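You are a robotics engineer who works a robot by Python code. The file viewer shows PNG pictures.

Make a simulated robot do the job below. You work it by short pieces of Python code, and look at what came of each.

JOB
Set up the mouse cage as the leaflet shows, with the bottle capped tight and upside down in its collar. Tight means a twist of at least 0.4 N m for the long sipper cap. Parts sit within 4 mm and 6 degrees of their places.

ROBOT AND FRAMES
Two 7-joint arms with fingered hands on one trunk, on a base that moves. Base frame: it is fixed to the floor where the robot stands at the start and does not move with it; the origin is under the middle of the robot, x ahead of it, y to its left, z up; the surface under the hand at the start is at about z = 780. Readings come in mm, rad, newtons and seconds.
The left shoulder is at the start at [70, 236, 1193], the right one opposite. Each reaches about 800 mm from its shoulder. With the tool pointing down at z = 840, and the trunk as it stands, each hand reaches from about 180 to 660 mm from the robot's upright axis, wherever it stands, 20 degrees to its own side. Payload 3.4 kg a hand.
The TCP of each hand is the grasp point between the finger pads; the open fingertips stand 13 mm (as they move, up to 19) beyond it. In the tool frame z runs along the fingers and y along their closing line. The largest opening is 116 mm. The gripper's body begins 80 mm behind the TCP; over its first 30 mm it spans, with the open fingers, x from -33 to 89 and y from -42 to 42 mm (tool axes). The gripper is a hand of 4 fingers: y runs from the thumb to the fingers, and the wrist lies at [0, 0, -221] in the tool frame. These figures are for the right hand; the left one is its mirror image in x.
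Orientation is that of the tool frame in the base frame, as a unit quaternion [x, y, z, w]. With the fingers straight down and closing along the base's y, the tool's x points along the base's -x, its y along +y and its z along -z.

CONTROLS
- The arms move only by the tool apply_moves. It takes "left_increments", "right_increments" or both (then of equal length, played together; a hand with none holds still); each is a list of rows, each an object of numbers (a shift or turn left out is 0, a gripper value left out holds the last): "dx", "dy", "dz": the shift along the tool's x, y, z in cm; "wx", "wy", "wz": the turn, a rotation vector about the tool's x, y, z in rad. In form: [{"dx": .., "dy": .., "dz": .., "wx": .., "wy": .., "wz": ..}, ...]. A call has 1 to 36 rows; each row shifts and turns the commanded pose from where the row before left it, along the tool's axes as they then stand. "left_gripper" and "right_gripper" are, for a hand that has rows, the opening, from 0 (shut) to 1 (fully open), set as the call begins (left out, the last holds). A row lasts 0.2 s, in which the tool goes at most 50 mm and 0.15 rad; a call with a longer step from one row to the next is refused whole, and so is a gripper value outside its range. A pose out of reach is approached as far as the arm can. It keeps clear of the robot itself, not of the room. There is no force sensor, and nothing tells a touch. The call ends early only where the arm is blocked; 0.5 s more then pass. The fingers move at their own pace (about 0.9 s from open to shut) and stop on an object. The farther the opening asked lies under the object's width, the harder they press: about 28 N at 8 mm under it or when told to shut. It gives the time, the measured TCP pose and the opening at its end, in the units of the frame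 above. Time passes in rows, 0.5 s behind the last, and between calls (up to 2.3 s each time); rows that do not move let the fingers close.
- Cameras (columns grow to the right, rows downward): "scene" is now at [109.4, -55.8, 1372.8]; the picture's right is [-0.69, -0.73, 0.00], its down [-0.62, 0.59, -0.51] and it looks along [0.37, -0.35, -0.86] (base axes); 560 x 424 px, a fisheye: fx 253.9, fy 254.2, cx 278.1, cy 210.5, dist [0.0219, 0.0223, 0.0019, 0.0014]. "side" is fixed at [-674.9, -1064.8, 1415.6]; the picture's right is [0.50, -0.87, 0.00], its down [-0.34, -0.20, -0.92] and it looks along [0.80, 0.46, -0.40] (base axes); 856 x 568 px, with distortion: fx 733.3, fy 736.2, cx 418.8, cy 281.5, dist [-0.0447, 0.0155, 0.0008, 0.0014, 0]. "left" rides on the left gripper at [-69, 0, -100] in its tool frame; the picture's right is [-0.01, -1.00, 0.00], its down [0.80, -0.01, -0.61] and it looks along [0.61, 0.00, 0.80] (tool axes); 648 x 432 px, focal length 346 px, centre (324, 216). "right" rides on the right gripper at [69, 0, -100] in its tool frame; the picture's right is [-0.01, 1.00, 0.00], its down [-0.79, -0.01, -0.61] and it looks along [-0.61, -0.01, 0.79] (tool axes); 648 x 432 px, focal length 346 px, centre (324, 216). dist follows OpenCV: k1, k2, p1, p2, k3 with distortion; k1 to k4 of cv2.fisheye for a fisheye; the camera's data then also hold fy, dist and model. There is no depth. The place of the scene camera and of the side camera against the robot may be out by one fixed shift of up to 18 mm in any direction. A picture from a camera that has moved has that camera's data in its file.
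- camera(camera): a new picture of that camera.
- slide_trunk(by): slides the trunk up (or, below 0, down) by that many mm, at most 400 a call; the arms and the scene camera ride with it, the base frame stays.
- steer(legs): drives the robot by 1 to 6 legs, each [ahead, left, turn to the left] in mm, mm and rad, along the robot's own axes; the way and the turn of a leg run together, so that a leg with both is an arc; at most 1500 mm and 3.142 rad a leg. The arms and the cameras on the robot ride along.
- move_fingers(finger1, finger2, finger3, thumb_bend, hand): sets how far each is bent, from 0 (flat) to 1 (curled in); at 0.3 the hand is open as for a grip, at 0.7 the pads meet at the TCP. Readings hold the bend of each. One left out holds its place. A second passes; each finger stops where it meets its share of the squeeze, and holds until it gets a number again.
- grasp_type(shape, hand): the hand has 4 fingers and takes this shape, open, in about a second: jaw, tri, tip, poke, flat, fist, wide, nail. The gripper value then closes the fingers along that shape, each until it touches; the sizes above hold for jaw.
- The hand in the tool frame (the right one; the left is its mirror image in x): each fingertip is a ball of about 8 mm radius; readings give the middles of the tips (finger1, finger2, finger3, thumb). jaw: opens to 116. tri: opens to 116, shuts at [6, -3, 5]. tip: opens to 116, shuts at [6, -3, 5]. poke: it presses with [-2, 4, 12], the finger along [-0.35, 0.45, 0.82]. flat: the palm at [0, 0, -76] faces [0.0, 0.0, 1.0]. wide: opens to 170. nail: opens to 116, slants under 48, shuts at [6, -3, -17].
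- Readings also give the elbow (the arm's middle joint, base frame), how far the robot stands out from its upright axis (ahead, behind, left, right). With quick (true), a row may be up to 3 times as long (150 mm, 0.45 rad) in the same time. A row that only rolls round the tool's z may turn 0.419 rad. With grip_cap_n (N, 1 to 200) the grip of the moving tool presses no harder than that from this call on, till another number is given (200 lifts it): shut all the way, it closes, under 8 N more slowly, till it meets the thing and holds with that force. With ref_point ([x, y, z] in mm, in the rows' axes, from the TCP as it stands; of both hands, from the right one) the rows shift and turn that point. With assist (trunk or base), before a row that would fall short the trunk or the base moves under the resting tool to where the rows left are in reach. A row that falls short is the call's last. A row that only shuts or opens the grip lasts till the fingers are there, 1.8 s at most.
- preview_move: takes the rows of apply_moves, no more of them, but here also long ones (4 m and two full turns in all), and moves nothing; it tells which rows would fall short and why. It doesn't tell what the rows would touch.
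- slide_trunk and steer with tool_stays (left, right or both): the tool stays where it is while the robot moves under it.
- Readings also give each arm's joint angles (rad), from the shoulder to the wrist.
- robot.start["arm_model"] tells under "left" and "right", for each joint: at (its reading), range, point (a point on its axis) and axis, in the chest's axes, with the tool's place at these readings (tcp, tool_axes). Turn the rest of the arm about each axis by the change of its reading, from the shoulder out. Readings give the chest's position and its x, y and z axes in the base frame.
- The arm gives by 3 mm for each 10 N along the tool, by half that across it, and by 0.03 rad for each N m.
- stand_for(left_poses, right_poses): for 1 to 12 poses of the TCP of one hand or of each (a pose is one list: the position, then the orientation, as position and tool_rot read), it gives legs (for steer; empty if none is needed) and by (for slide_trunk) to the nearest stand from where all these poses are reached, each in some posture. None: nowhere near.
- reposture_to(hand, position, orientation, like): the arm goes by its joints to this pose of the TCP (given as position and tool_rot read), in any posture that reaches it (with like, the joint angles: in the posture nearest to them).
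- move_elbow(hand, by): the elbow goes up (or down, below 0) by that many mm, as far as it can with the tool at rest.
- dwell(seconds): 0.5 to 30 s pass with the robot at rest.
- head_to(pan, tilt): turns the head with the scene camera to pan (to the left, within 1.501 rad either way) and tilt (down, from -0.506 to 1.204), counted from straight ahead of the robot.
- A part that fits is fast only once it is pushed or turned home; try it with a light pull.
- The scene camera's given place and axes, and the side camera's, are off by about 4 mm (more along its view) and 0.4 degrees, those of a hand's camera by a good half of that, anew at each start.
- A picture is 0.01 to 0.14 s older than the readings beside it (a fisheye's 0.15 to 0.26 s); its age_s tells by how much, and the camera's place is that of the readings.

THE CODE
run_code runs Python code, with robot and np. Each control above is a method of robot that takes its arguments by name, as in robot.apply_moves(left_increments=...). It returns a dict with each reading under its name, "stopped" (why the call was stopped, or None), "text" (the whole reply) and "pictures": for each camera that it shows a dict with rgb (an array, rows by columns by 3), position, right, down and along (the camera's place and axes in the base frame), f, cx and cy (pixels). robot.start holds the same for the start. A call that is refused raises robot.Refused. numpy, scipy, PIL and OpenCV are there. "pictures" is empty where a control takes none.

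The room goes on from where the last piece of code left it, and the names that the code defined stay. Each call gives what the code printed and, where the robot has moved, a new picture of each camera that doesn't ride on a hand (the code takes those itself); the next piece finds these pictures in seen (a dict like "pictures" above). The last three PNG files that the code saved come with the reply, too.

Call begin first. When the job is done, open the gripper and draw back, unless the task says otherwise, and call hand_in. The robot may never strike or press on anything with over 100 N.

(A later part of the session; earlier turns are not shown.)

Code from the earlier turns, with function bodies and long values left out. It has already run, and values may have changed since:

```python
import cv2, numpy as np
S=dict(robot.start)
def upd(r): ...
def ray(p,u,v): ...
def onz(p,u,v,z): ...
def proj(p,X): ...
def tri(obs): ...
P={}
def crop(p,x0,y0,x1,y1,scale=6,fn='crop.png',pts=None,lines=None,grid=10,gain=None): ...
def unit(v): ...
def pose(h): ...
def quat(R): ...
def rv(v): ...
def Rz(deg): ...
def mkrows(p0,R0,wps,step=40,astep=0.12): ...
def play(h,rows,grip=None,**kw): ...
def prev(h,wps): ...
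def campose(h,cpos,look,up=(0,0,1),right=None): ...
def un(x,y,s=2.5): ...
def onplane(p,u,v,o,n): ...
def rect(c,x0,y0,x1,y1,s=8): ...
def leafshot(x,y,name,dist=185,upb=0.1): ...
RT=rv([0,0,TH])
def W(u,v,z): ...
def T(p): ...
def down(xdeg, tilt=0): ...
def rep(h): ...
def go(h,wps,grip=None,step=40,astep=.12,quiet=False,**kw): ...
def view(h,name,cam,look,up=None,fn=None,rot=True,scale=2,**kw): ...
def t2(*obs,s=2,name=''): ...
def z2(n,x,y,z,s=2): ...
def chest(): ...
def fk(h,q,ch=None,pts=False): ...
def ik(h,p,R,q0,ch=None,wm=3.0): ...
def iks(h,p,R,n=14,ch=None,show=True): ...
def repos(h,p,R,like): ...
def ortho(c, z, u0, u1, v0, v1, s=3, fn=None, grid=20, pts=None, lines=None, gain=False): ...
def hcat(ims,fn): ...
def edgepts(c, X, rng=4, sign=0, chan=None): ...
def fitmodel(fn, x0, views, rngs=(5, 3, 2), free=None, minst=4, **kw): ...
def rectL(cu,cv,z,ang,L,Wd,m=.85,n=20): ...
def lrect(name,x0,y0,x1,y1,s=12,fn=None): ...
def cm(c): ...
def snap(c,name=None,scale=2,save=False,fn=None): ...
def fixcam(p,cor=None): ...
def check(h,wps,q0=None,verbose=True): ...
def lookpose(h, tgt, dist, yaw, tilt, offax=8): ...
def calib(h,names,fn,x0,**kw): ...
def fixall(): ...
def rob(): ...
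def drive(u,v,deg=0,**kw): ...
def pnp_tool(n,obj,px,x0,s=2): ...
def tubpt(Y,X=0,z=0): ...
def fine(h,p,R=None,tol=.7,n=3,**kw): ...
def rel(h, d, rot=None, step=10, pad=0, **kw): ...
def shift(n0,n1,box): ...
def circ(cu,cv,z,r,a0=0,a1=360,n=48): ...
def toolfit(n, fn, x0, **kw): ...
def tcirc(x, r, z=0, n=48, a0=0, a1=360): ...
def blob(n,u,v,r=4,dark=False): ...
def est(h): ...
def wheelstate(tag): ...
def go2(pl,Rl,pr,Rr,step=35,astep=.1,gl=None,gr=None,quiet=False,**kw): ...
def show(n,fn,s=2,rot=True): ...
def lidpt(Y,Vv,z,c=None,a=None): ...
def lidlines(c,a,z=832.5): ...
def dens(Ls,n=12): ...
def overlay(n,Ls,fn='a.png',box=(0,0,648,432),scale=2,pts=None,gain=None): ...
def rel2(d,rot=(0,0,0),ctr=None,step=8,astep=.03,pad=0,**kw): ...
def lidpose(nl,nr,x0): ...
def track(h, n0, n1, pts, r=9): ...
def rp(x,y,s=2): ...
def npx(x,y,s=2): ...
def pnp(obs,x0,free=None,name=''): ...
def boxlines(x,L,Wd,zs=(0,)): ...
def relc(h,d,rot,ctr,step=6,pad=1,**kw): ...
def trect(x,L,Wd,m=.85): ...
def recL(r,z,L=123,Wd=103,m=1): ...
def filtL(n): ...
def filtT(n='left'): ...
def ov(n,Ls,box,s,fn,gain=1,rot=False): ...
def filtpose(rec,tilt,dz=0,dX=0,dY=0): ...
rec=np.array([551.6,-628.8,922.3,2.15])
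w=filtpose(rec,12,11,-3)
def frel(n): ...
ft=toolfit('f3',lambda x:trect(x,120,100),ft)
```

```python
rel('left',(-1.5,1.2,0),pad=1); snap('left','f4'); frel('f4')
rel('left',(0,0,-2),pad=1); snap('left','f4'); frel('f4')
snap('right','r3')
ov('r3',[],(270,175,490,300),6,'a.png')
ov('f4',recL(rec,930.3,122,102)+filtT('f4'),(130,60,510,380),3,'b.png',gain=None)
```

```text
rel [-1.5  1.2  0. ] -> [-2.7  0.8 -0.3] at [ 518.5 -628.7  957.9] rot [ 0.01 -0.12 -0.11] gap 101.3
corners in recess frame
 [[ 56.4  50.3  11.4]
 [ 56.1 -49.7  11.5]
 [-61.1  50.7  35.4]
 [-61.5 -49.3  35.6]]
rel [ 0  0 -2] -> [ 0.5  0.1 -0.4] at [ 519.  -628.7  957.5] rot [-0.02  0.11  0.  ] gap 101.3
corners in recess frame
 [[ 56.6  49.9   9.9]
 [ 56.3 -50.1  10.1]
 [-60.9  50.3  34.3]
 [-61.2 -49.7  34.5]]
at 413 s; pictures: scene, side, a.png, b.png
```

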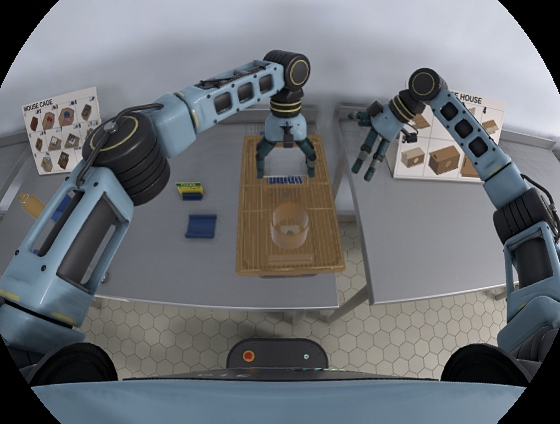

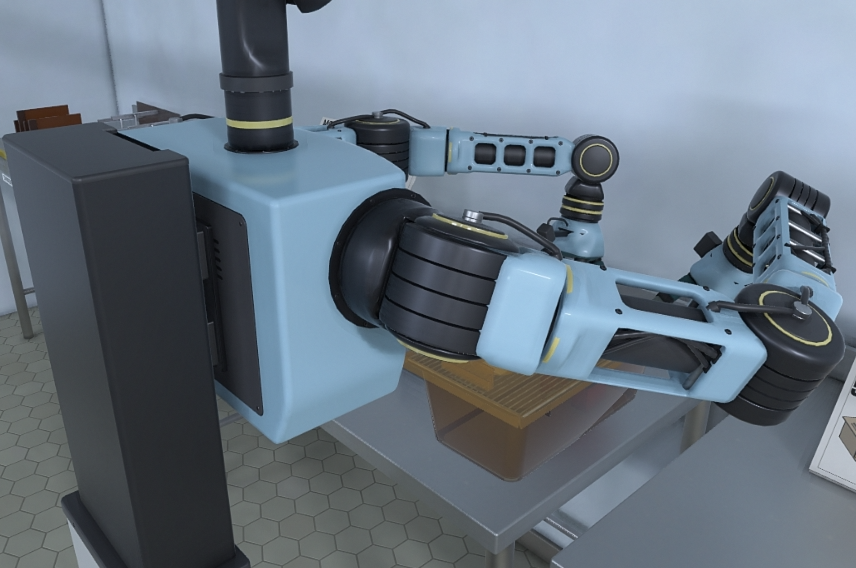

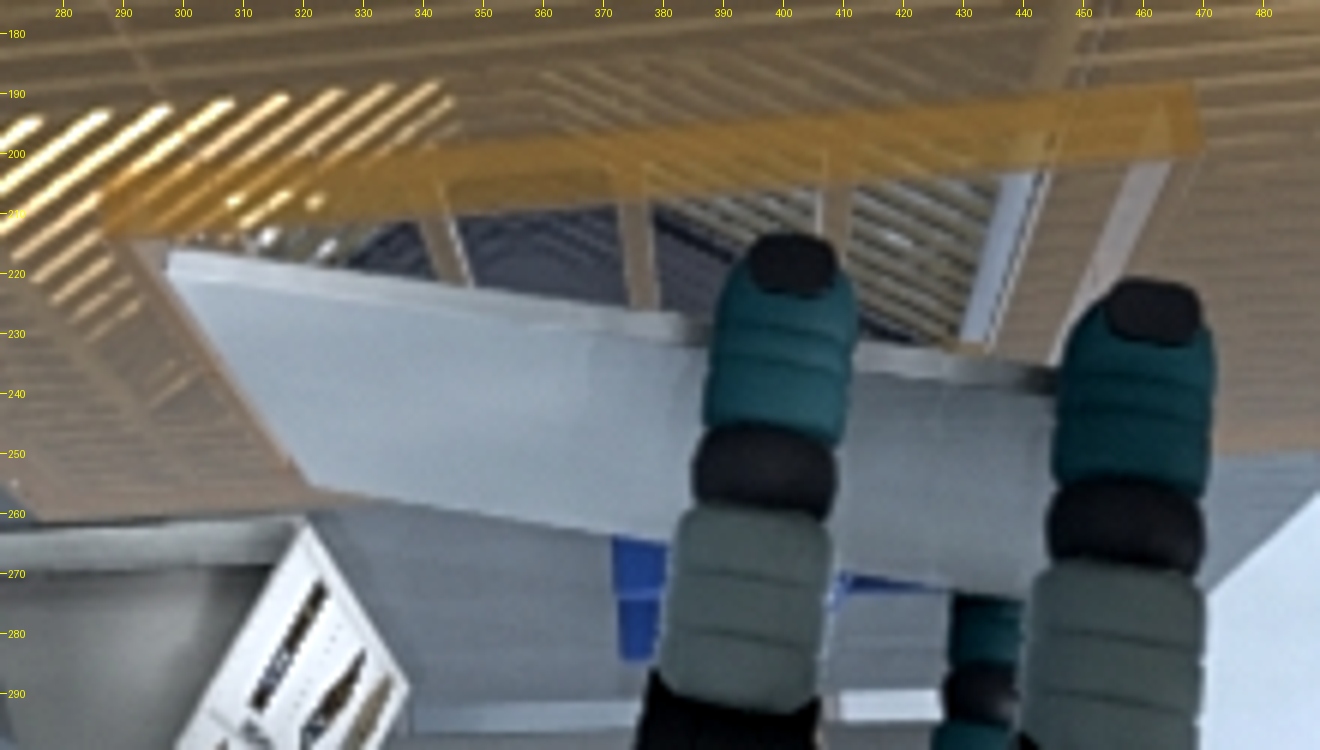

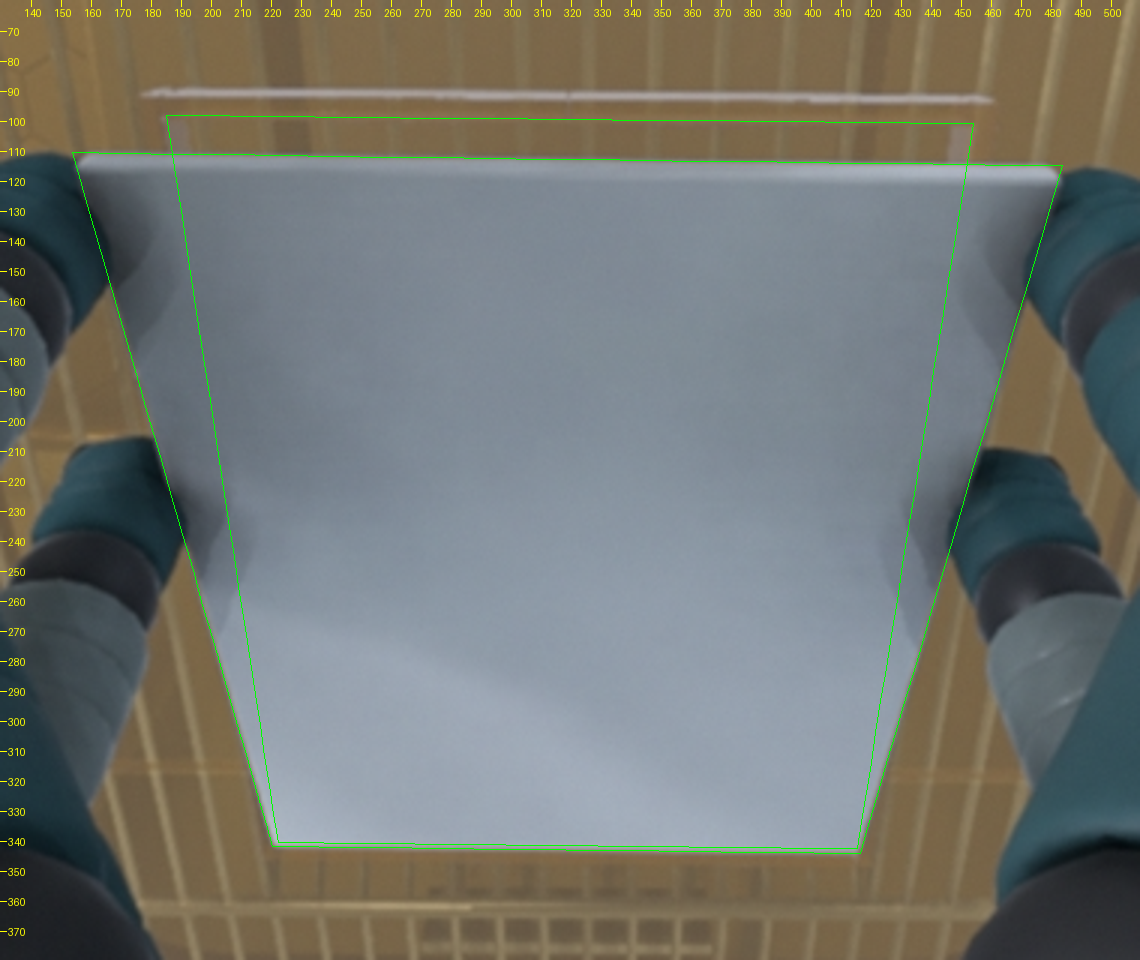

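```python
rel('left',(0.5,0,-5),step=2.5,pad=1); snap('left','f5'); ft=toolfit('f5',lambda x:trect(x,120,100),ft); frel('f5')
snap('right','r4')
ov('r4',[],(270,175,490,300),6,'a.png')
ov('f5',[],(190,290,450,370),5,'b.png',gain=None)
```

```text
rel [ 0.5  0.  -5. ] -> [-1.1 -1.3 -6.7] at [ 517.9 -630.   950.8] rot [0. 0. 0.] gap 101.3
fit [32.49  0.65  2.61  0.6   0.57  0.08] mad 0.11 {'f5': [-0.0, 0.1, -0.0, 0.1]}
corners in recess frame
 [[ 56.3  49.1   3.9]
 [ 56.  -50.9   4.1]
 [-61.2  49.5  28.4]
 [-61.5 -50.5  28.5]]
at 414 s; pictures: scene, side, a.png, b.png
```

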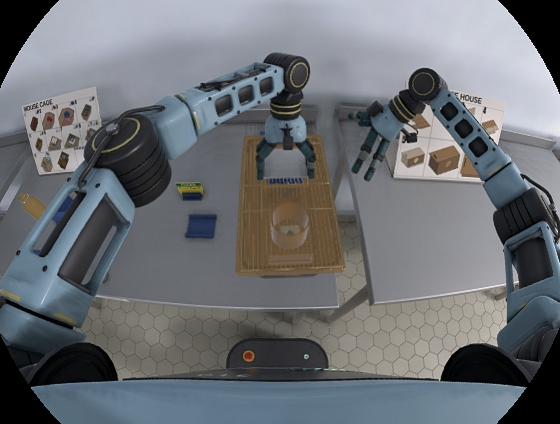

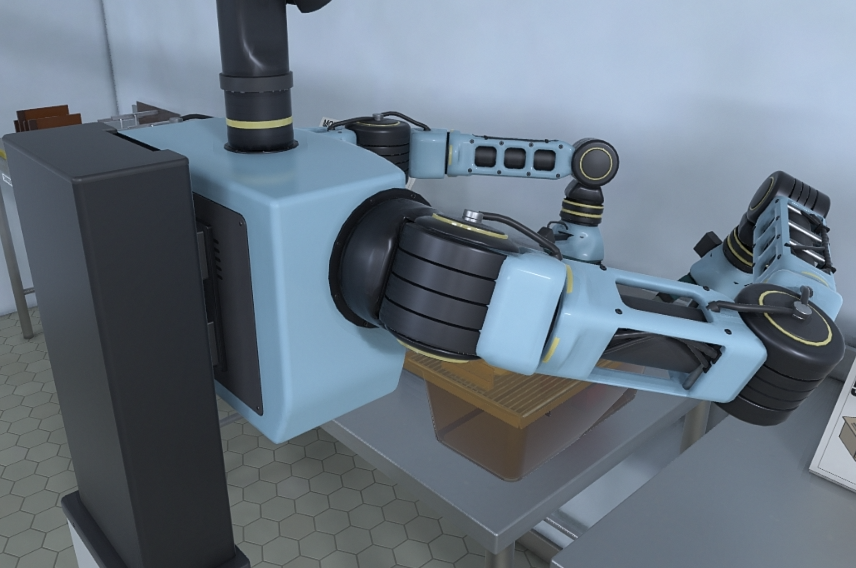

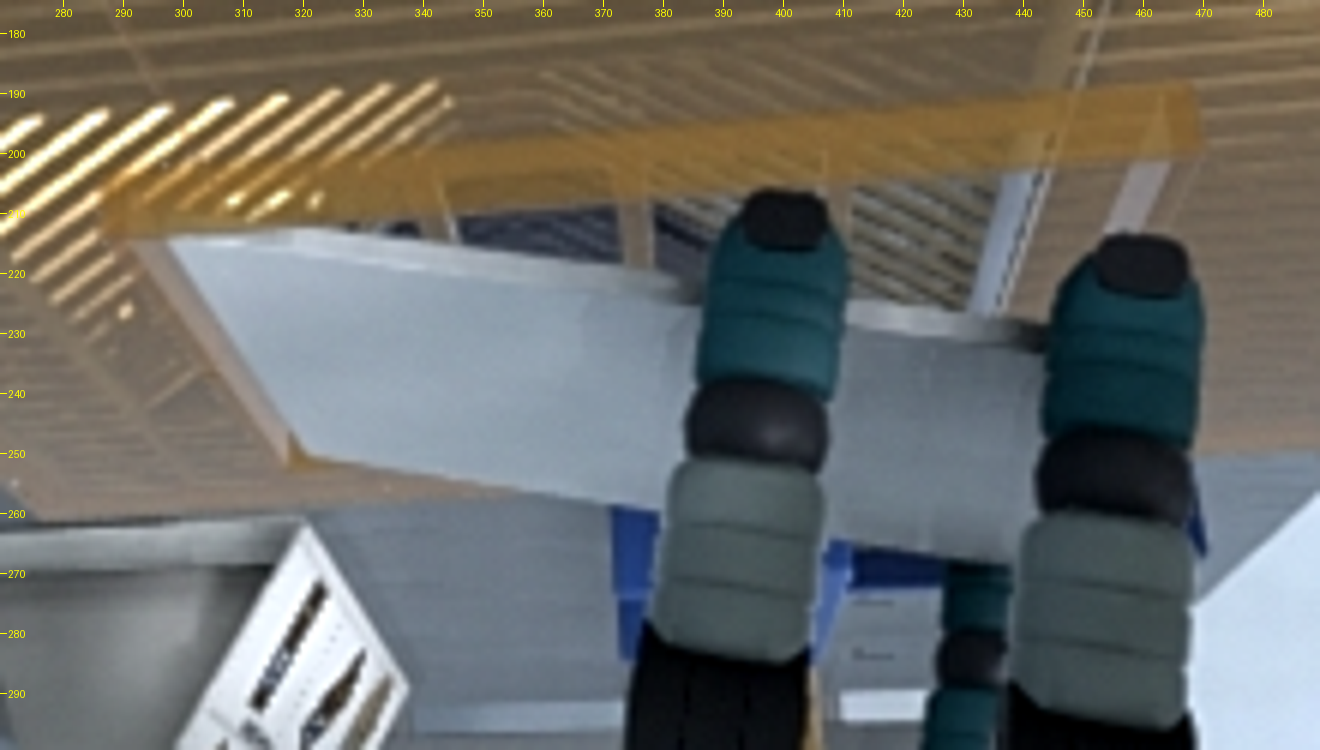

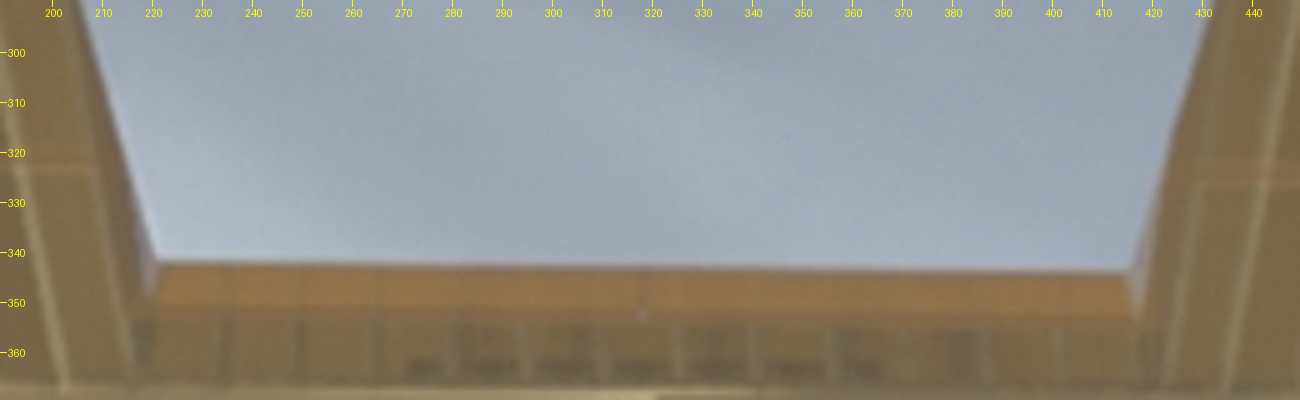

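```python
rel('left',(3.5,0.3,-2.5),step=2.5,pad=1); snap('left','f6'); ft=toolfit('f6',lambda x:trect(x,120,100),ft); frel('f6')
snap('right','r5')
ov('r5',[],(270,175,490,300),6,'a.png')
ov('f6',recL(rec,930.3,122,102),(130,60,510,380),3,'b.png',gain=None)
```

```text
rel [ 3.5  0.3 -2.5] -> [ 4.1  1.8 -2.7] at [ 522.  -628.2  948.1] rot [-0.01  0.12  0.11] gap 101.3
fit [32.35  0.59  2.59  0.66  0.7  -0.12] mad 0.15 {'f6': [-0.0, 0.1, 0.0, 0.1]}
corners in recess frame
 [[ 59.2  50.6   1.6]
 [ 59.2 -49.4   1.6]
 [-58.3  50.6  26. ]
 [-58.2 -49.4  26. ]]
at 415 s; pictures: scene, side, a.png, b.png
```

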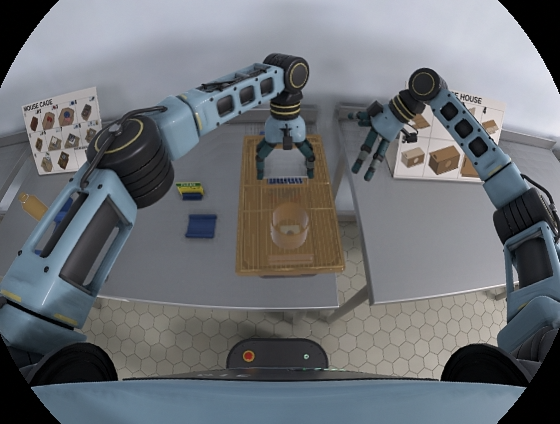

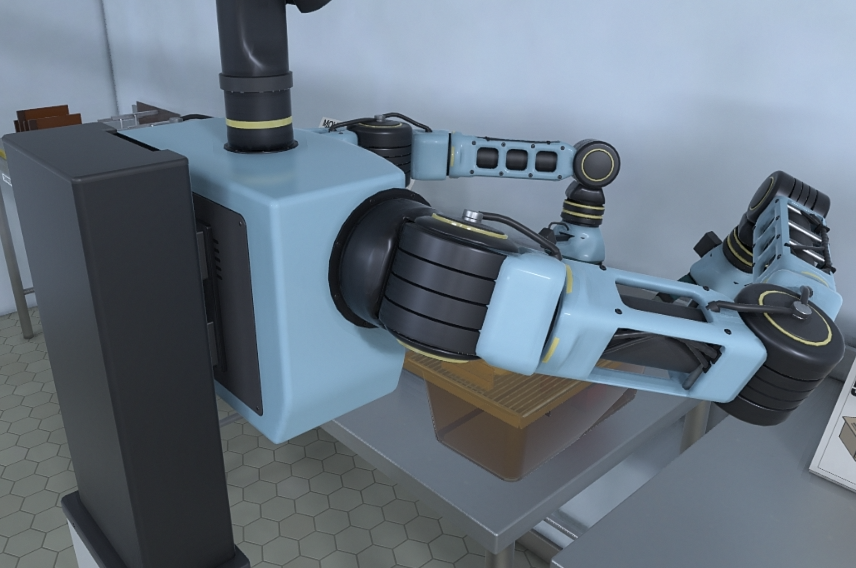

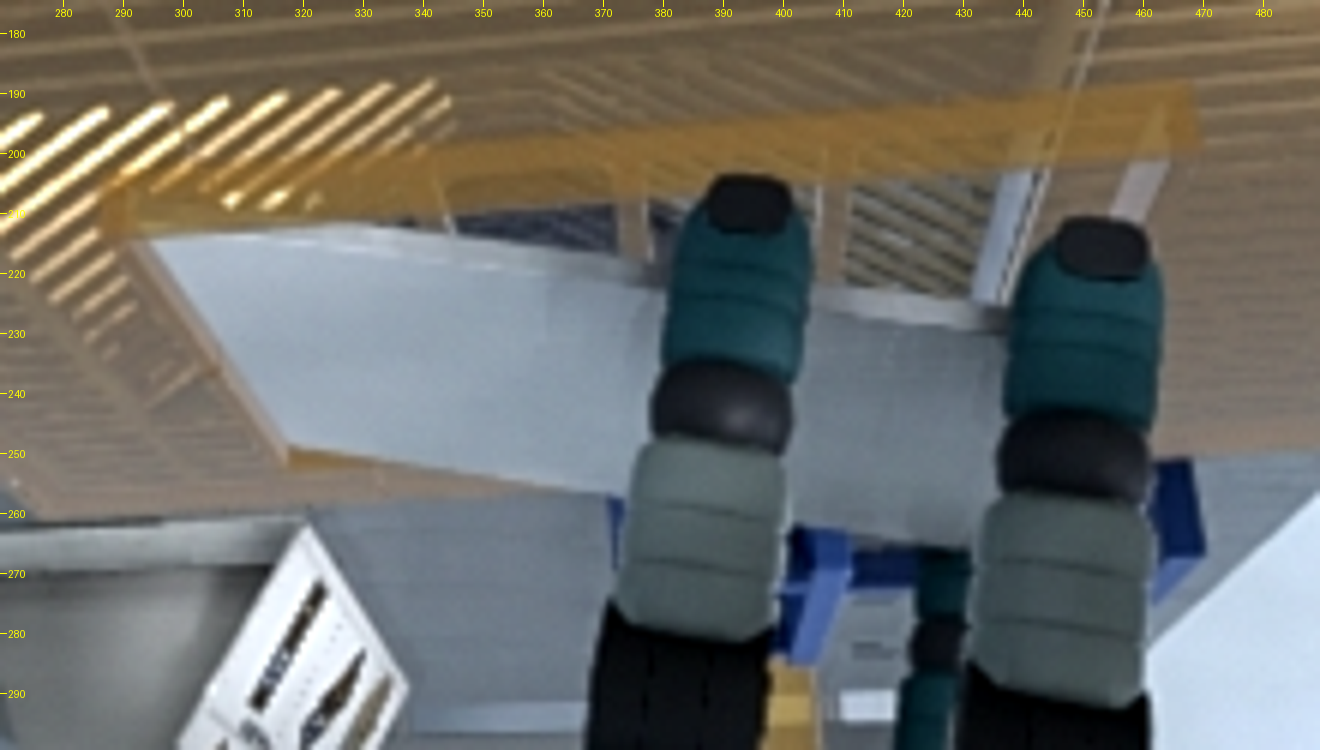

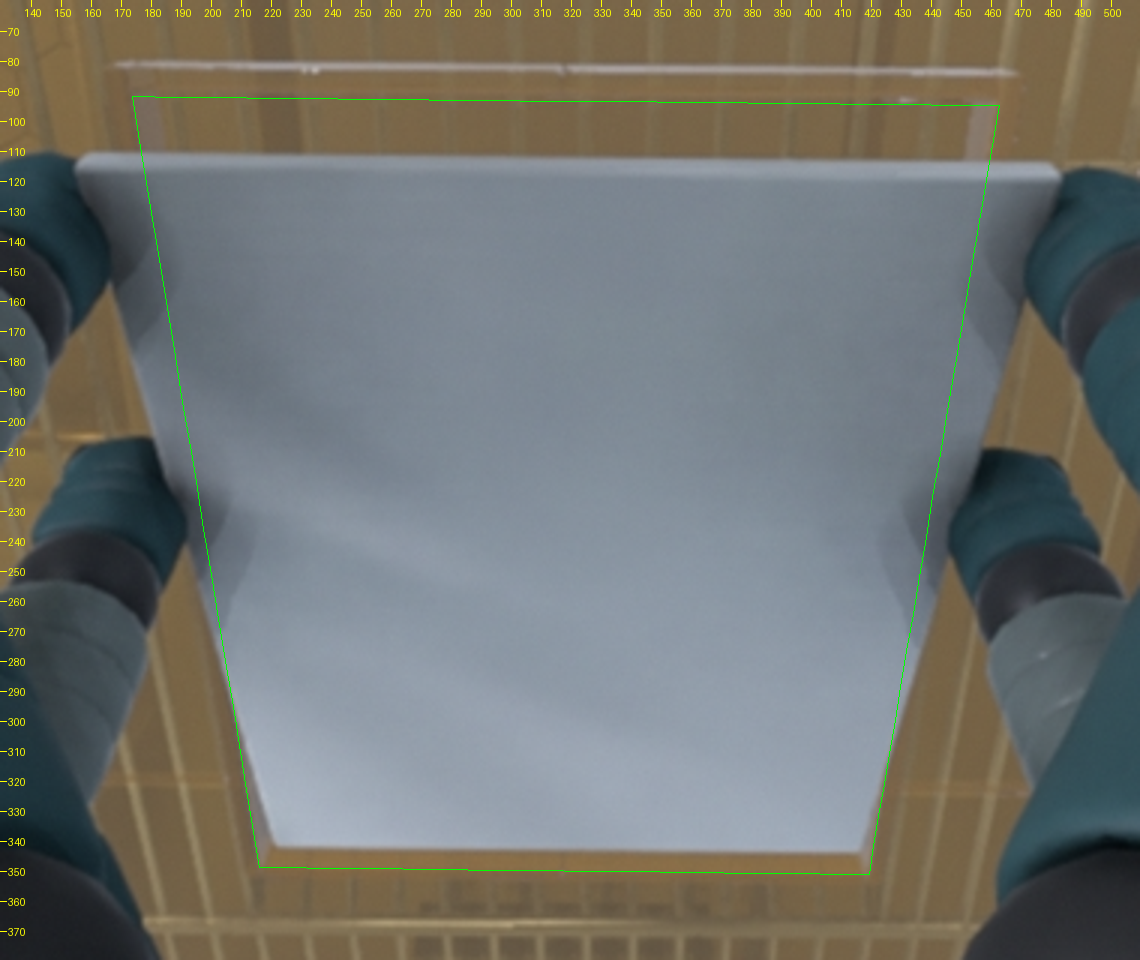

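```python
rel('left',(1.0,-0.3,-1.3),step=2.5,pad=1); snap('left','f7'); ft=toolfit('f7',lambda x:trect(x,120,100),ft); frel('f7')
play('left',[dict(dx=0)]*4,1.0); rep('left')
rel('left',(0,0,30),step=10)
snap('right','r6'); snap('left','f8')
ov('r6',[],(270,175,490,300),6,'a.png')
ov('f8',[],(130,60,510,380),3,'b.png',gain=None)
```

```text
rel [ 1.  -0.3 -1.3] -> [-0.  -0.9 -1.1] at [ 522. -629.  947.] rot [ 0.03 -0.11  0.11] gap 101.3
fit [32.33  0.53  2.4   0.62  1.09 -0.09] mad 0.12 {'f7': [-0.0, 0.1, -0.0, 0.1]}
corners in recess frame
 [[ 60.   49.7   0.7]
 [ 60.3 -50.3   0.7]
 [-57.7  49.4  24.2]
 [-57.4 -50.6  24.1]]
left T [ 522.5 -629.   946.8] x [ 0.976  0.035 -0.215] z [-0.215 -0.021 -0.977] gap 114.8 q [ 1.51 -0.1  -1.57  0.66  1.69 -1.67 -0.77] elb [ 328. -436. 1182.]
rel [ 0  0 30] -> [ 0.2  0.8 30.5] at [ 522.6 -628.2  977.3] rot [0. 0. 0.] gap 114.9
at 418 s; pictures: scene, side, a.png, b.png
```

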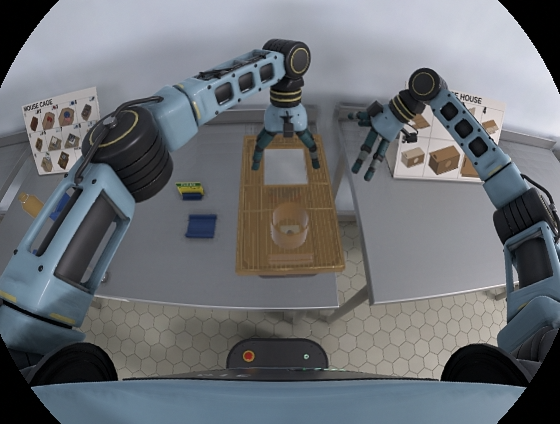

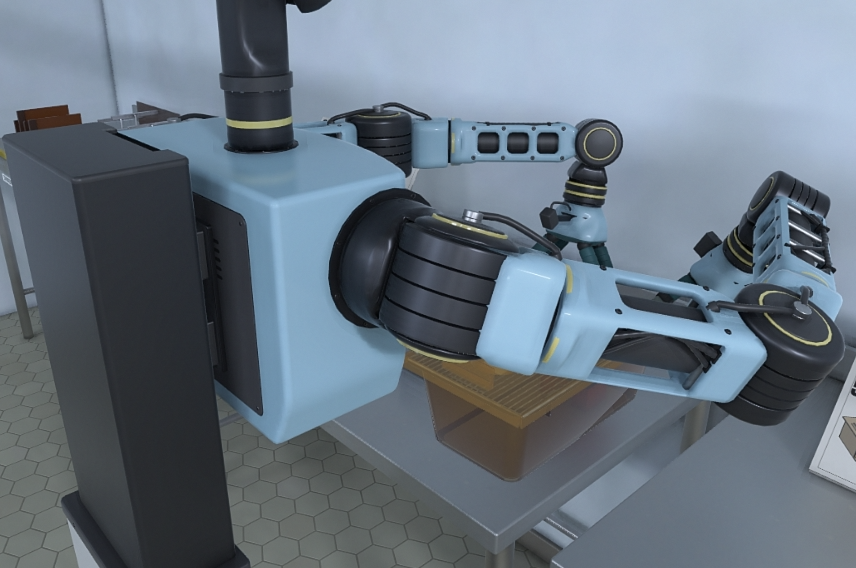

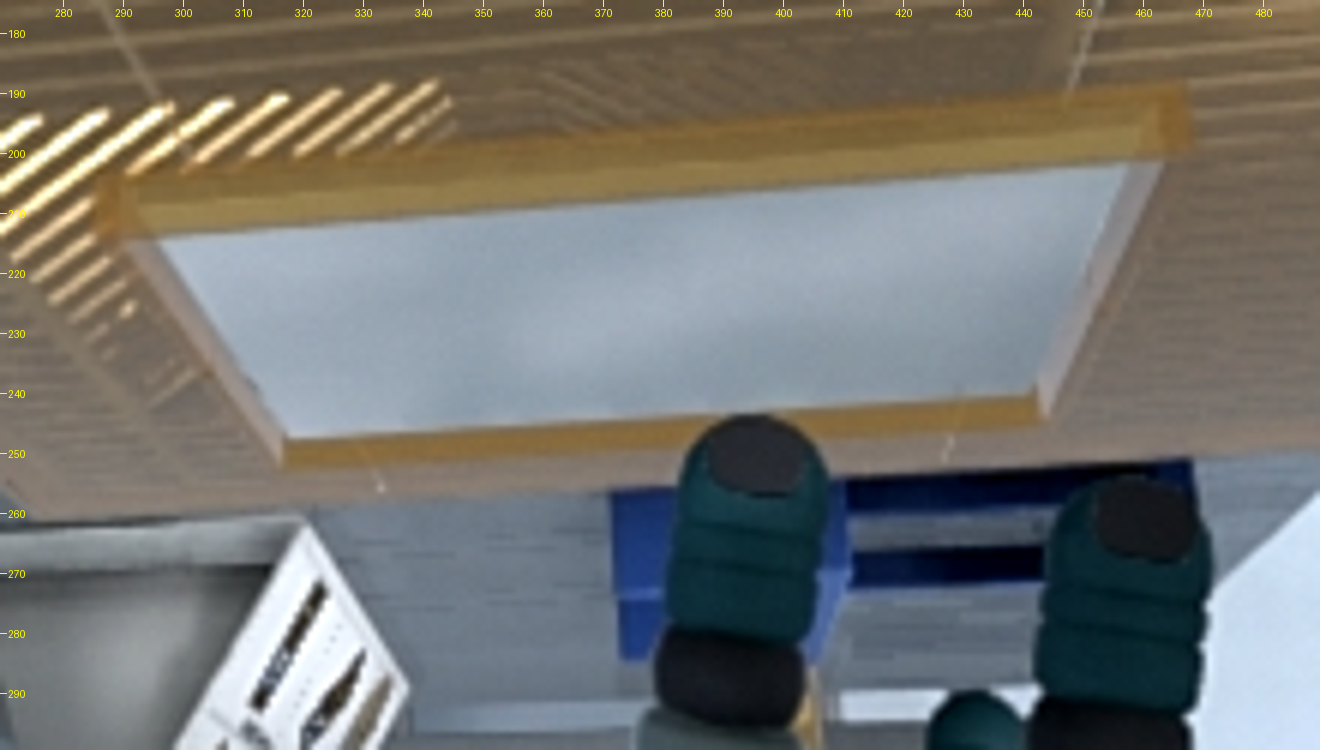

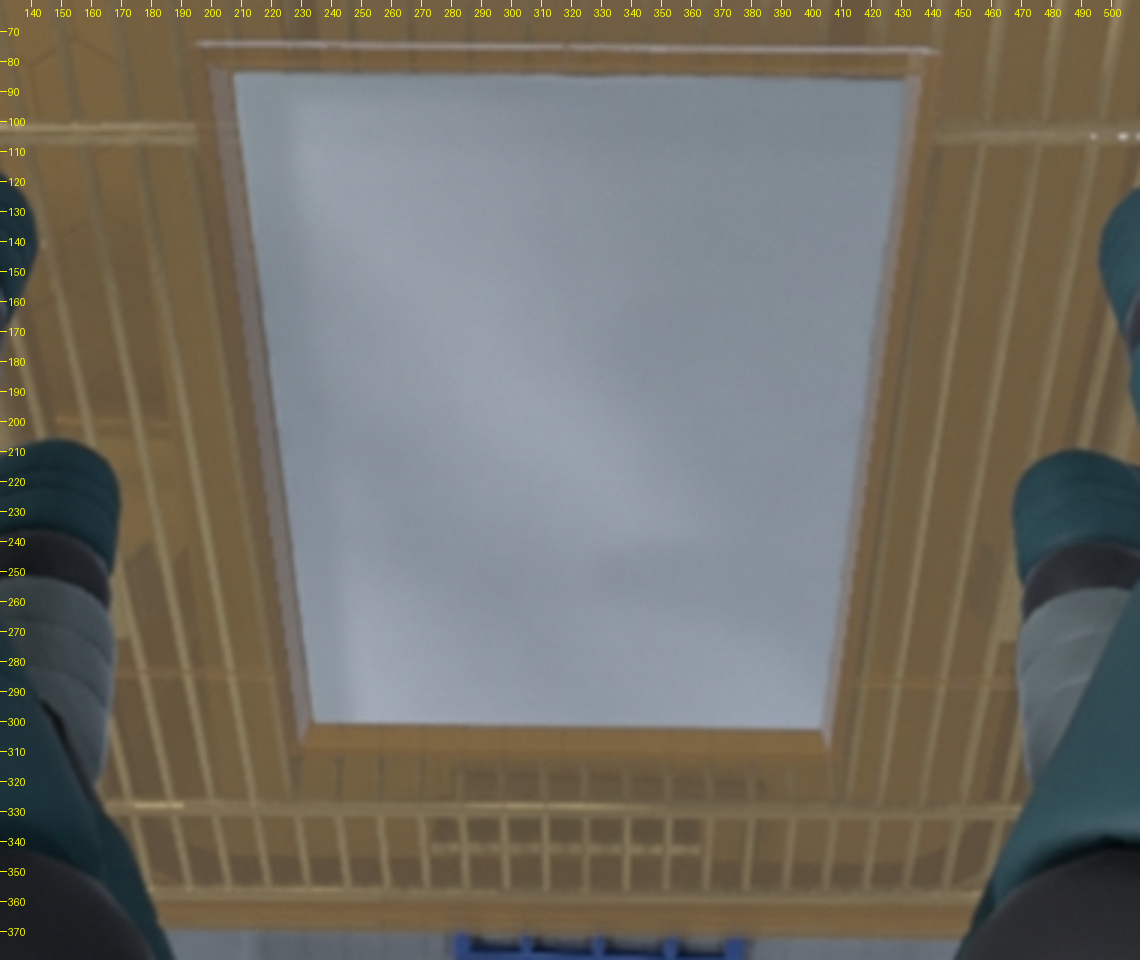

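```python
wl=[(W(500,-600,1050),down(0,-5)),(W(370,-330,1060),down(0))]
print(check('left',wl)); go('left',wl)
wr=[(W(510,-860,1060),down(200)),(W(400,-890,1070),down(180))]
print(check('right',wr)); go('right',wr)
print(S['stands out'])
drive(-10,-430); 
snap('scene','s1',fn='a.png')
```

```text
chk [ 500. -600. 1050.] [ 1.81  0.16 -1.69  1.16  1.89 -1.64 -0.58] m 0.37 e 0.0
  chk [ 370. -330. 1060.] [ 1.88  1.3  -1.61  2.16  1.78 -1.74 -0.71] m 0.27 e 0.0
(np.float64(0.26866999920636325), np.float64(0.0391487544264723))
err [-1.2  0.9  1.2] [0.11 0.02 0.03] left T [ 368.8 -329.1 1061.2] x [ 1.     0.001 -0.   ] z [-0.     0.002 -1.   ] gap 114.9 q [ 1.66  1.31 -1.38  2.17  1.75 -1.79 -0.7 ] elb [ 152. -122. 1213.]
  chk [ 510. -860. 1060.] [ 1.87  0.83 -1.73  1.54  1.77 -1.64 -1.22] m 0.37 e 0.0
  chk [ 400. -890. 1070.] [ 1.93  1.21 -1.67  2.04  1.79 -1.72 -0.73] m 0.28 e 0.0
(np.float64(0.28492790485842057), np.float64(0.021856488612353692))
err [-0.3  0.5  0.1] [-0.02  0.11  0.03] right T [ 399.7 -889.5 1070.1] x [-1.    -0.001  0.002] z [-0.002 -0.    -1.   ] gap 169.9 q [ 1.49  1.18 -1.17  2.04  1.7  -1.88 -0.69] elb [  194. -1096.  1198.]
[459.0, 263.0, 560.0, 549.0]
robot [  -5.5 -433.9    0.3] [458.0, 263.0, 561.0, 548.0]
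at 428 s; pictures: scene, side, a.png
```

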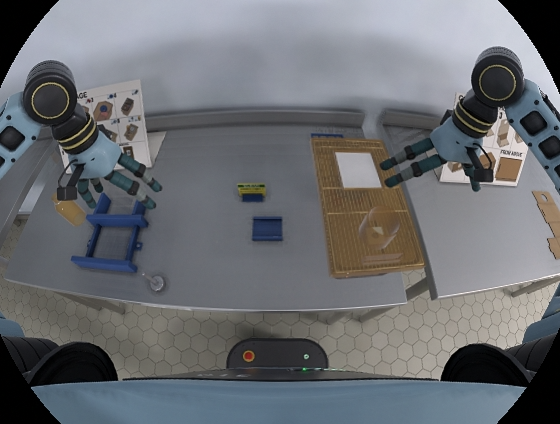

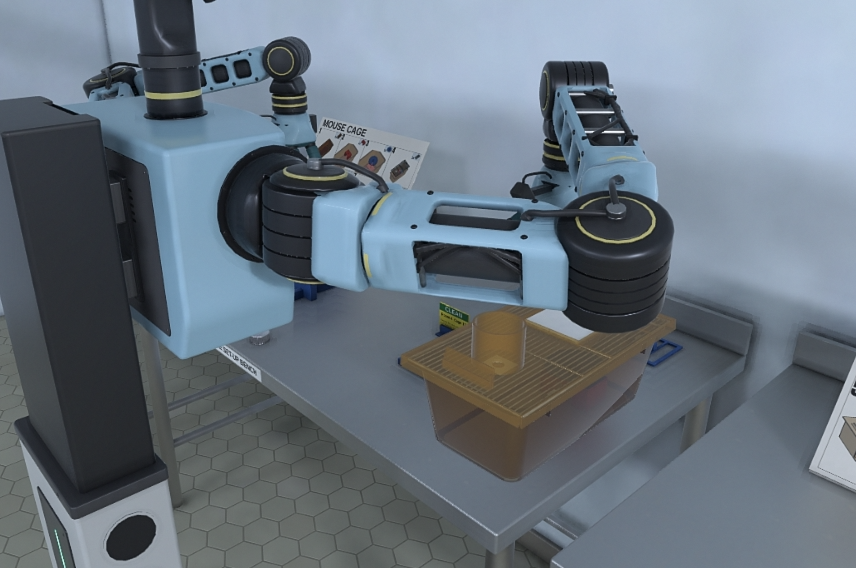

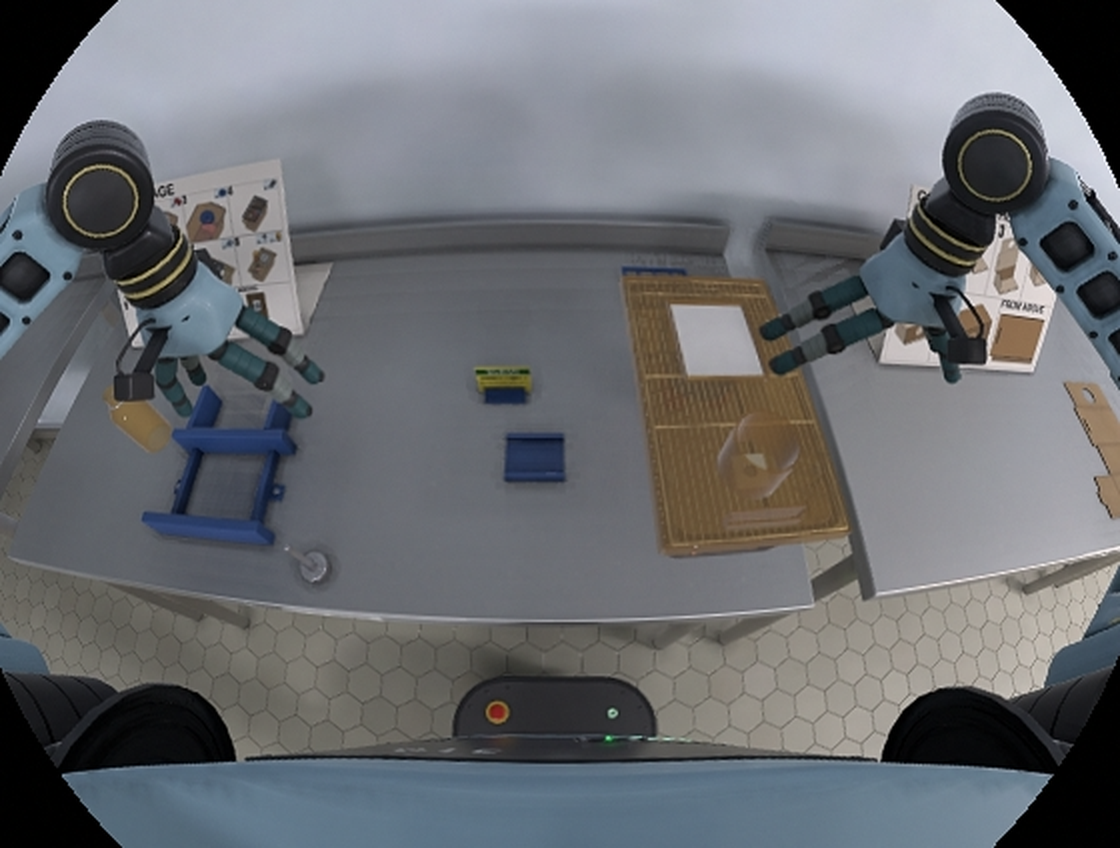

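```python
c=snap('side','sd1')
def ray(c,x,y):
    a=onz(c,(x,y),0.); d=a-c['position']; return T(c['position']),T(d/np.linalg.norm(d))
for px in [(180,358),(293,322),(190,147),(300,135),(160,468)]:
    try:
        o,d=ray(c,*px)
    except Exception as e: print(e); break
    print(px,[ (o+d*(v-o[1])/d[1]).round() for v in (-560,-584,-600)])
```

```text
(p, u, v, z)
onz() missing 1 required positional argument: 'z'
at 428 s; pictures: none, as the robot has not moved
```

```python
def ray(c,x,y):
    a=onz(c,x,y,-500.); d=a-c['position']; return T(c['position']),T(d/np.linalg.norm(d))
for px in [(180,358),(293,322),(190,147),(300,135),(160,468)]:
    o,d=ray(c,*px)
    print(px,[ (o+d*(v-o[1])/d[1]).round() for v in (-560,-584,-600)])
print(chest(), T(chest()[0]))
for ru in (150,170,190):
  for dz in (0,-50):
    c0,C=chest(); ch=(c0+W(ru-rob()[0],0,dz),C)
    for t in [(802,-604.5,795,90),(802,-604.5,1000,90),(551.6,-628.8,937,182)]:
        q,e,m=ik('right',W(*t[:3]),down(t[3]),np.array(S['right_joint angles']),ch)
        print(ru,dz,t,q.round(2),round(e,1),round(m,2),T(fk('right',q,ch,True)[2][3]).round())
```

```text
Traceback (most recent call last):
  File "code2", line 28, in onz
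    d=ray(p,u,v); o=np.array(p['position'],float); return o+d*(z-o[2])/d[2]
  File "code94", line 2, in ray
    a=onz(c,x,y,-500.); d=a-c['position']; return T(c['position']),T(d/np.linalg.norm(d))
  File "code2", line 28, in onz
    d=ray(p,u,v); o=np.array(p['position'],float); return o+d*(z-o[2])/d[2]
  File "code94", line 2, in ray
    a=onz(c,x,y,-500.); d=a-c['position']; return T(c['position']),T(d/np.linalg.norm(d))
RecursionError: maximum recursion depth exceeded
at 428 s; pictures: none, as the robot has not moved
```

```python
import linecache
src=linecache.getlines('code2'); print(''.join(src[:45]))
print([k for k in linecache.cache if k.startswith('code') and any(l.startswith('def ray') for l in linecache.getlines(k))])
```

```text
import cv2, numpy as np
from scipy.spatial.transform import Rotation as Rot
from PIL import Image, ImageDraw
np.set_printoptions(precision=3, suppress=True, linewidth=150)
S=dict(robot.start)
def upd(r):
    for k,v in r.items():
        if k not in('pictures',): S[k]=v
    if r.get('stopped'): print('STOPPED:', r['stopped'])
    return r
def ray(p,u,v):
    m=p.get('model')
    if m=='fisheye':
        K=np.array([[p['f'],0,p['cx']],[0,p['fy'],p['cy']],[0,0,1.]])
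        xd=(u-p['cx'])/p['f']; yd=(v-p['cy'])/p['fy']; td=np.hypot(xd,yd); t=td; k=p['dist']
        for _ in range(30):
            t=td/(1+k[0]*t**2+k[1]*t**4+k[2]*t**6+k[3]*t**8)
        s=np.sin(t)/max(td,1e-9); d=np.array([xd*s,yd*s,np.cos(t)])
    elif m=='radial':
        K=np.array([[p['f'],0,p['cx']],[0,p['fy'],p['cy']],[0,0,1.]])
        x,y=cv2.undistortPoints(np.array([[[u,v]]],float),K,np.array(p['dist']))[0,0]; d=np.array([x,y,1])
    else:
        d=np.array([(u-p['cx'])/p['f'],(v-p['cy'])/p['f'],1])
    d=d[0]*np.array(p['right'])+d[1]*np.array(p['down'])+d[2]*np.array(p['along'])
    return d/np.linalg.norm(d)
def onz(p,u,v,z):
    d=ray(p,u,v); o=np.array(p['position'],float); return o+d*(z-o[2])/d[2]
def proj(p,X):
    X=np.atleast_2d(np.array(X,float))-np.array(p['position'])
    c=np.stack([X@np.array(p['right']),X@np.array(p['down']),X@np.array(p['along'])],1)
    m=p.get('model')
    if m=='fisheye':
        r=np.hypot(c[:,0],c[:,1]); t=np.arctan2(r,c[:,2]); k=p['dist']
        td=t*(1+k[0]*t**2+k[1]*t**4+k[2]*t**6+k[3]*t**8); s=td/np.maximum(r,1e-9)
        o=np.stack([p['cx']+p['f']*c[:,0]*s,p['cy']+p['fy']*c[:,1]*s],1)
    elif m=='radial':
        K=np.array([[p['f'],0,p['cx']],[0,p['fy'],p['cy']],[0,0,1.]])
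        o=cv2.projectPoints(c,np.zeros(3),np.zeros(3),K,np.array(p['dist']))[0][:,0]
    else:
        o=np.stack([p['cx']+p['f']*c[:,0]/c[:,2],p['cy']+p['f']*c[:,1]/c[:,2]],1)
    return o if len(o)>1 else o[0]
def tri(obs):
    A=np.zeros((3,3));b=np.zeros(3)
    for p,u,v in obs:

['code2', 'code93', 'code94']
at 428 s; pictures: none, as the robot has not moved
```

```python
exec(''.join(src[10:26]))
for px in [(180,358),(293,322),(190,147),(300,135),(160,468)]:
    o,d=T(np.array(c['position'])),T(ray(c,*px))
    print(px,[ (o+d*(v-o[1])/d[1]).round() for v in (-560,-584,-600)])
print(chest(), T(chest()[0]))
for ru in (150,170,190):
  for dz in (0,-50):
    c0,C=chest(); ch=(c0+W(ru-rob()[0],0,dz),C)
    for t in [(802,-604.5,795,90),(802,-604.5,1000,90),(551.6,-628.8,937,182)]:
        q,e,m=ik('right',W(*t[:3]),down(t[3]),np.array(S['right_joint angles']),ch)
        print(ru,dz,t,q.round(2),round(e,1),round(m,2),T(fk('right',q,ch,True)[2][3]).round())
```

```text
Traceback (most recent call last):
  File "code96", line 1, in <module>
    exec(''.join(src[10:26]))
    ~~~~^^^^^^^^^^^^^^^^^^^^^
  File "<string>", line 1
    return r
IndentationError: unexpected indent
at 428 s; pictures: none, as the robot has not moved
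```

```python
s_=''.join(src); exec(s_[s_.index('def ray'):s_.index('def onz')])
for px in [(180,358),(293,322),(190,147),(300,135),(160,468)]:
    o,d=T(np.array(c['position'])),T(ray(c,*px))
    print(px,[ (o+d*(v-o[1])/d[1]).round() for v in (-560,-584,-600)])
print(chest(), T(chest()[0]))
for ru in (150,170,190):
  for dz in (0,-50):
    c0,C=chest(); ch=(c0+W(ru-rob()[0],0,dz),C)
    for t in [(802,-604.5,795,90),(802,-604.5,1000,90),(551.6,-628.8,937,182)]:
        q,e,m=ik('right',W(*t[:3]),down(t[3]),np.array(S['right_joint angles']),ch)
        print(ru,dz,t,q.round(2),round(e,1),round(m,2),T(fk('right',q,ch,True)[2][3]).round())
```

```text
(180, 358) [array([ -47., -560., 1041.]), array([ -56., -584., 1054.]), array([ -62., -600., 1063.])]
(293, 322) [array([  92., -560., 1036.]), array([  78., -584., 1050.]), array([  68., -600., 1059.])]
(190, 147) [array([  -7., -560., 1256.]), array([ -18., -584., 1262.]), array([ -25., -600., 1266.])]
(300, 135) [array([ 118., -560., 1249.]), array([ 103., -584., 1255.]), array([  92., -600., 1259.])]
(160, 468) [array([ -87., -560.,  921.]), array([ -95., -584.,  939.]), array([-100., -600.,  951.])]
(array([-138.7, -406.8, 1197.6]), array([[ 0.95 ,  0.312,  0.003],
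       [-0.312,  0.95 ,  0.001],
       [-0.002, -0.001,  1.   ]])) [  -3.693 -429.779 1197.6  ]
150 0 (802, -604.5, 795, 90) [ 1.23  0.01 -1.28  0.2   1.22 -1.24  0.2 ] 27.0 0.17 [ 481. -638. 1115.]
150 0 (802, -604.5, 1000, 90) [ 1.58  0.01 -1.33  0.22  1.34 -1.63  0.2 ] 4.6 0.18 [ 494. -639. 1209.]
150 0 (551.6, -628.8, 937, 182) [ 1.52  1.03 -1.64  2.11  1.49 -1.48 -0.52] 0.0 0.4 [ 386. -883. 1188.]
150 -50 (802, -604.5, 795, 90) [ 1.31  0.01 -1.24  0.2   1.2  -1.35  0.19] 16.3 0.17 [ 487. -637. 1087.]
150 -50 (802, -604.5, 1000, 90) [ 1.67  0.01 -1.35  0.21  1.38 -1.7   0.2 ] 7.9 0.18 [ 492. -638. 1182.]
150 -50 (551.6, -628.8, 937, 182) [ 1.7   1.03 -1.68  2.12  1.63 -1.54 -0.52] 0.0 0.4 [ 384. -883. 1167.]
170 0 (802, -604.5, 795, 90) [ 1.22  0.01 -1.25  0.21  1.19 -1.27  0.2 ] 11.5 0.17 [ 500. -638. 1113.]
170 0 (802, -604.5, 1000, 90) [ 1.61  0.24 -1.55  0.64  1.57 -1.61  0.41] 0.0 0.39 [ 512. -699. 1209.]
170 0 (551.6, -628.8, 937, 182) [ 1.5   1.07 -1.63  2.19  1.47 -1.49 -0.48] 0.0 0.32 [ 396. -890. 1187.]
170 -50 (802, -604.5, 795, 90) [ 1.29  0.04 -1.25  0.28  1.2  -1.39  0.23] 0.9 0.25 [ 506. -647. 1082.]
170 -50 (802, -604.5, 1000, 90) [ 1.7   0.2  -1.58  0.57  1.63 -1.69  0.38] 0.1 0.32 [ 511. -689. 1184.]
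170 -50 (551.6, -628.8, 937, 182) [ 1.69  1.08 -1.67  2.2   1.63 -1.54 -0.48] 0.0 0.31 [ 395. -890. 1165.]
190 0 (802, -604.5, 795, 90) [ 1.18  0.13 -1.3   0.46  1.21 -1.32  0.32] 0.1 0.43 [ 517. -672. 1101.]
190 0 (802, -604.5, 1000, 90) [ 1.64  0.36 -1.62  0.89  1.64 -1.59  0.53] 0.0 0.42 [ 526. -733. 1214.]
190 0 (551.6, -628.8, 937, 182) [ 1.49  1.11 -1.63  2.27  1.46 -1.49 -0.44] 0.0 0.24 [ 407. -896. 1185.]
190 -50 (802, -604.5, 795, 90) [ 1.28  0.27 -1.42  0.71  1.34 -1.4   0.44] 0.0 0.61 [ 521. -708. 1074.]
190 -50 (802, -604.5, 1000, 90) [ 1.74  0.34 -1.65  0.84  1.71 -1.66  0.51] 0.0 0.35 [ 524. -726. 1191.]
190 -50 (551.6, -628.8, 937, 182) [ 1.69  1.12 -1.66  2.28  1.62 -1.55 -0.44] 0.0 0.23 [ 406. -896. 1164.]
at 428 s; pictures: none, as the robot has not moved
```

```python
drive(100,-434); drive(200,-434)
upd(robot.grasp_type(shape='jaw',hand='right'))
wp=[(W(640,-660,1040),down(180)),(W(760,-604,1020),down(180,0))]
print(check('right',wp)); go('right',wp)
snap('right','g0'); show('g0','a.png')
wp=[(W(800,-604,1000),down(90)),(W(800,-604,900),down(90))]
print(check('right',wp))
```

```text
robot [  95.7 -427.    -0.1] [456.0, 263.0, 560.0, 549.0]
robot [ 202.4 -440.9    0.1] [456.0, 263.0, 560.0, 549.0]
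  chk [ 640. -660. 1040.] [ 1.86  1.01 -1.71  1.95  1.75 -1.61 -0.63] m 0.40 e 0.0
  chk [ 760. -604. 1020.] [ 1.74  0.55 -1.7   1.31  1.72 -1.57 -0.82] m 0.44 e 0.0
(np.float64(0.34470769798230405), np.float64(0.01810335048785333))
err [ 1.9  0.8 -1. ] [-0.02  0.11 -0.08] right T [ 761.9 -603.2 1019. ] x [-1.     0.001  0.002] z [-0.002 -0.    -1.   ] gap 115.5 q [ 1.51  0.54 -1.32  1.31  1.46 -1.76 -0.81] elb [ 522. -790. 1183.]
  chk [ 800. -604. 1000.] [ 1.66  0.41 -1.65  1.02  1.66 -1.58  0.61] m 0.43 e 0.0
  chk [ 800. -604.  900.] [ 1.42  0.39 -1.55  0.98  1.48 -1.46  0.59] m 0.55 e 0.0
(np.float64(0.4315679216209136), np.float64(0.017183066227540768))
at 435 s; pictures: scene, side, a.png
```

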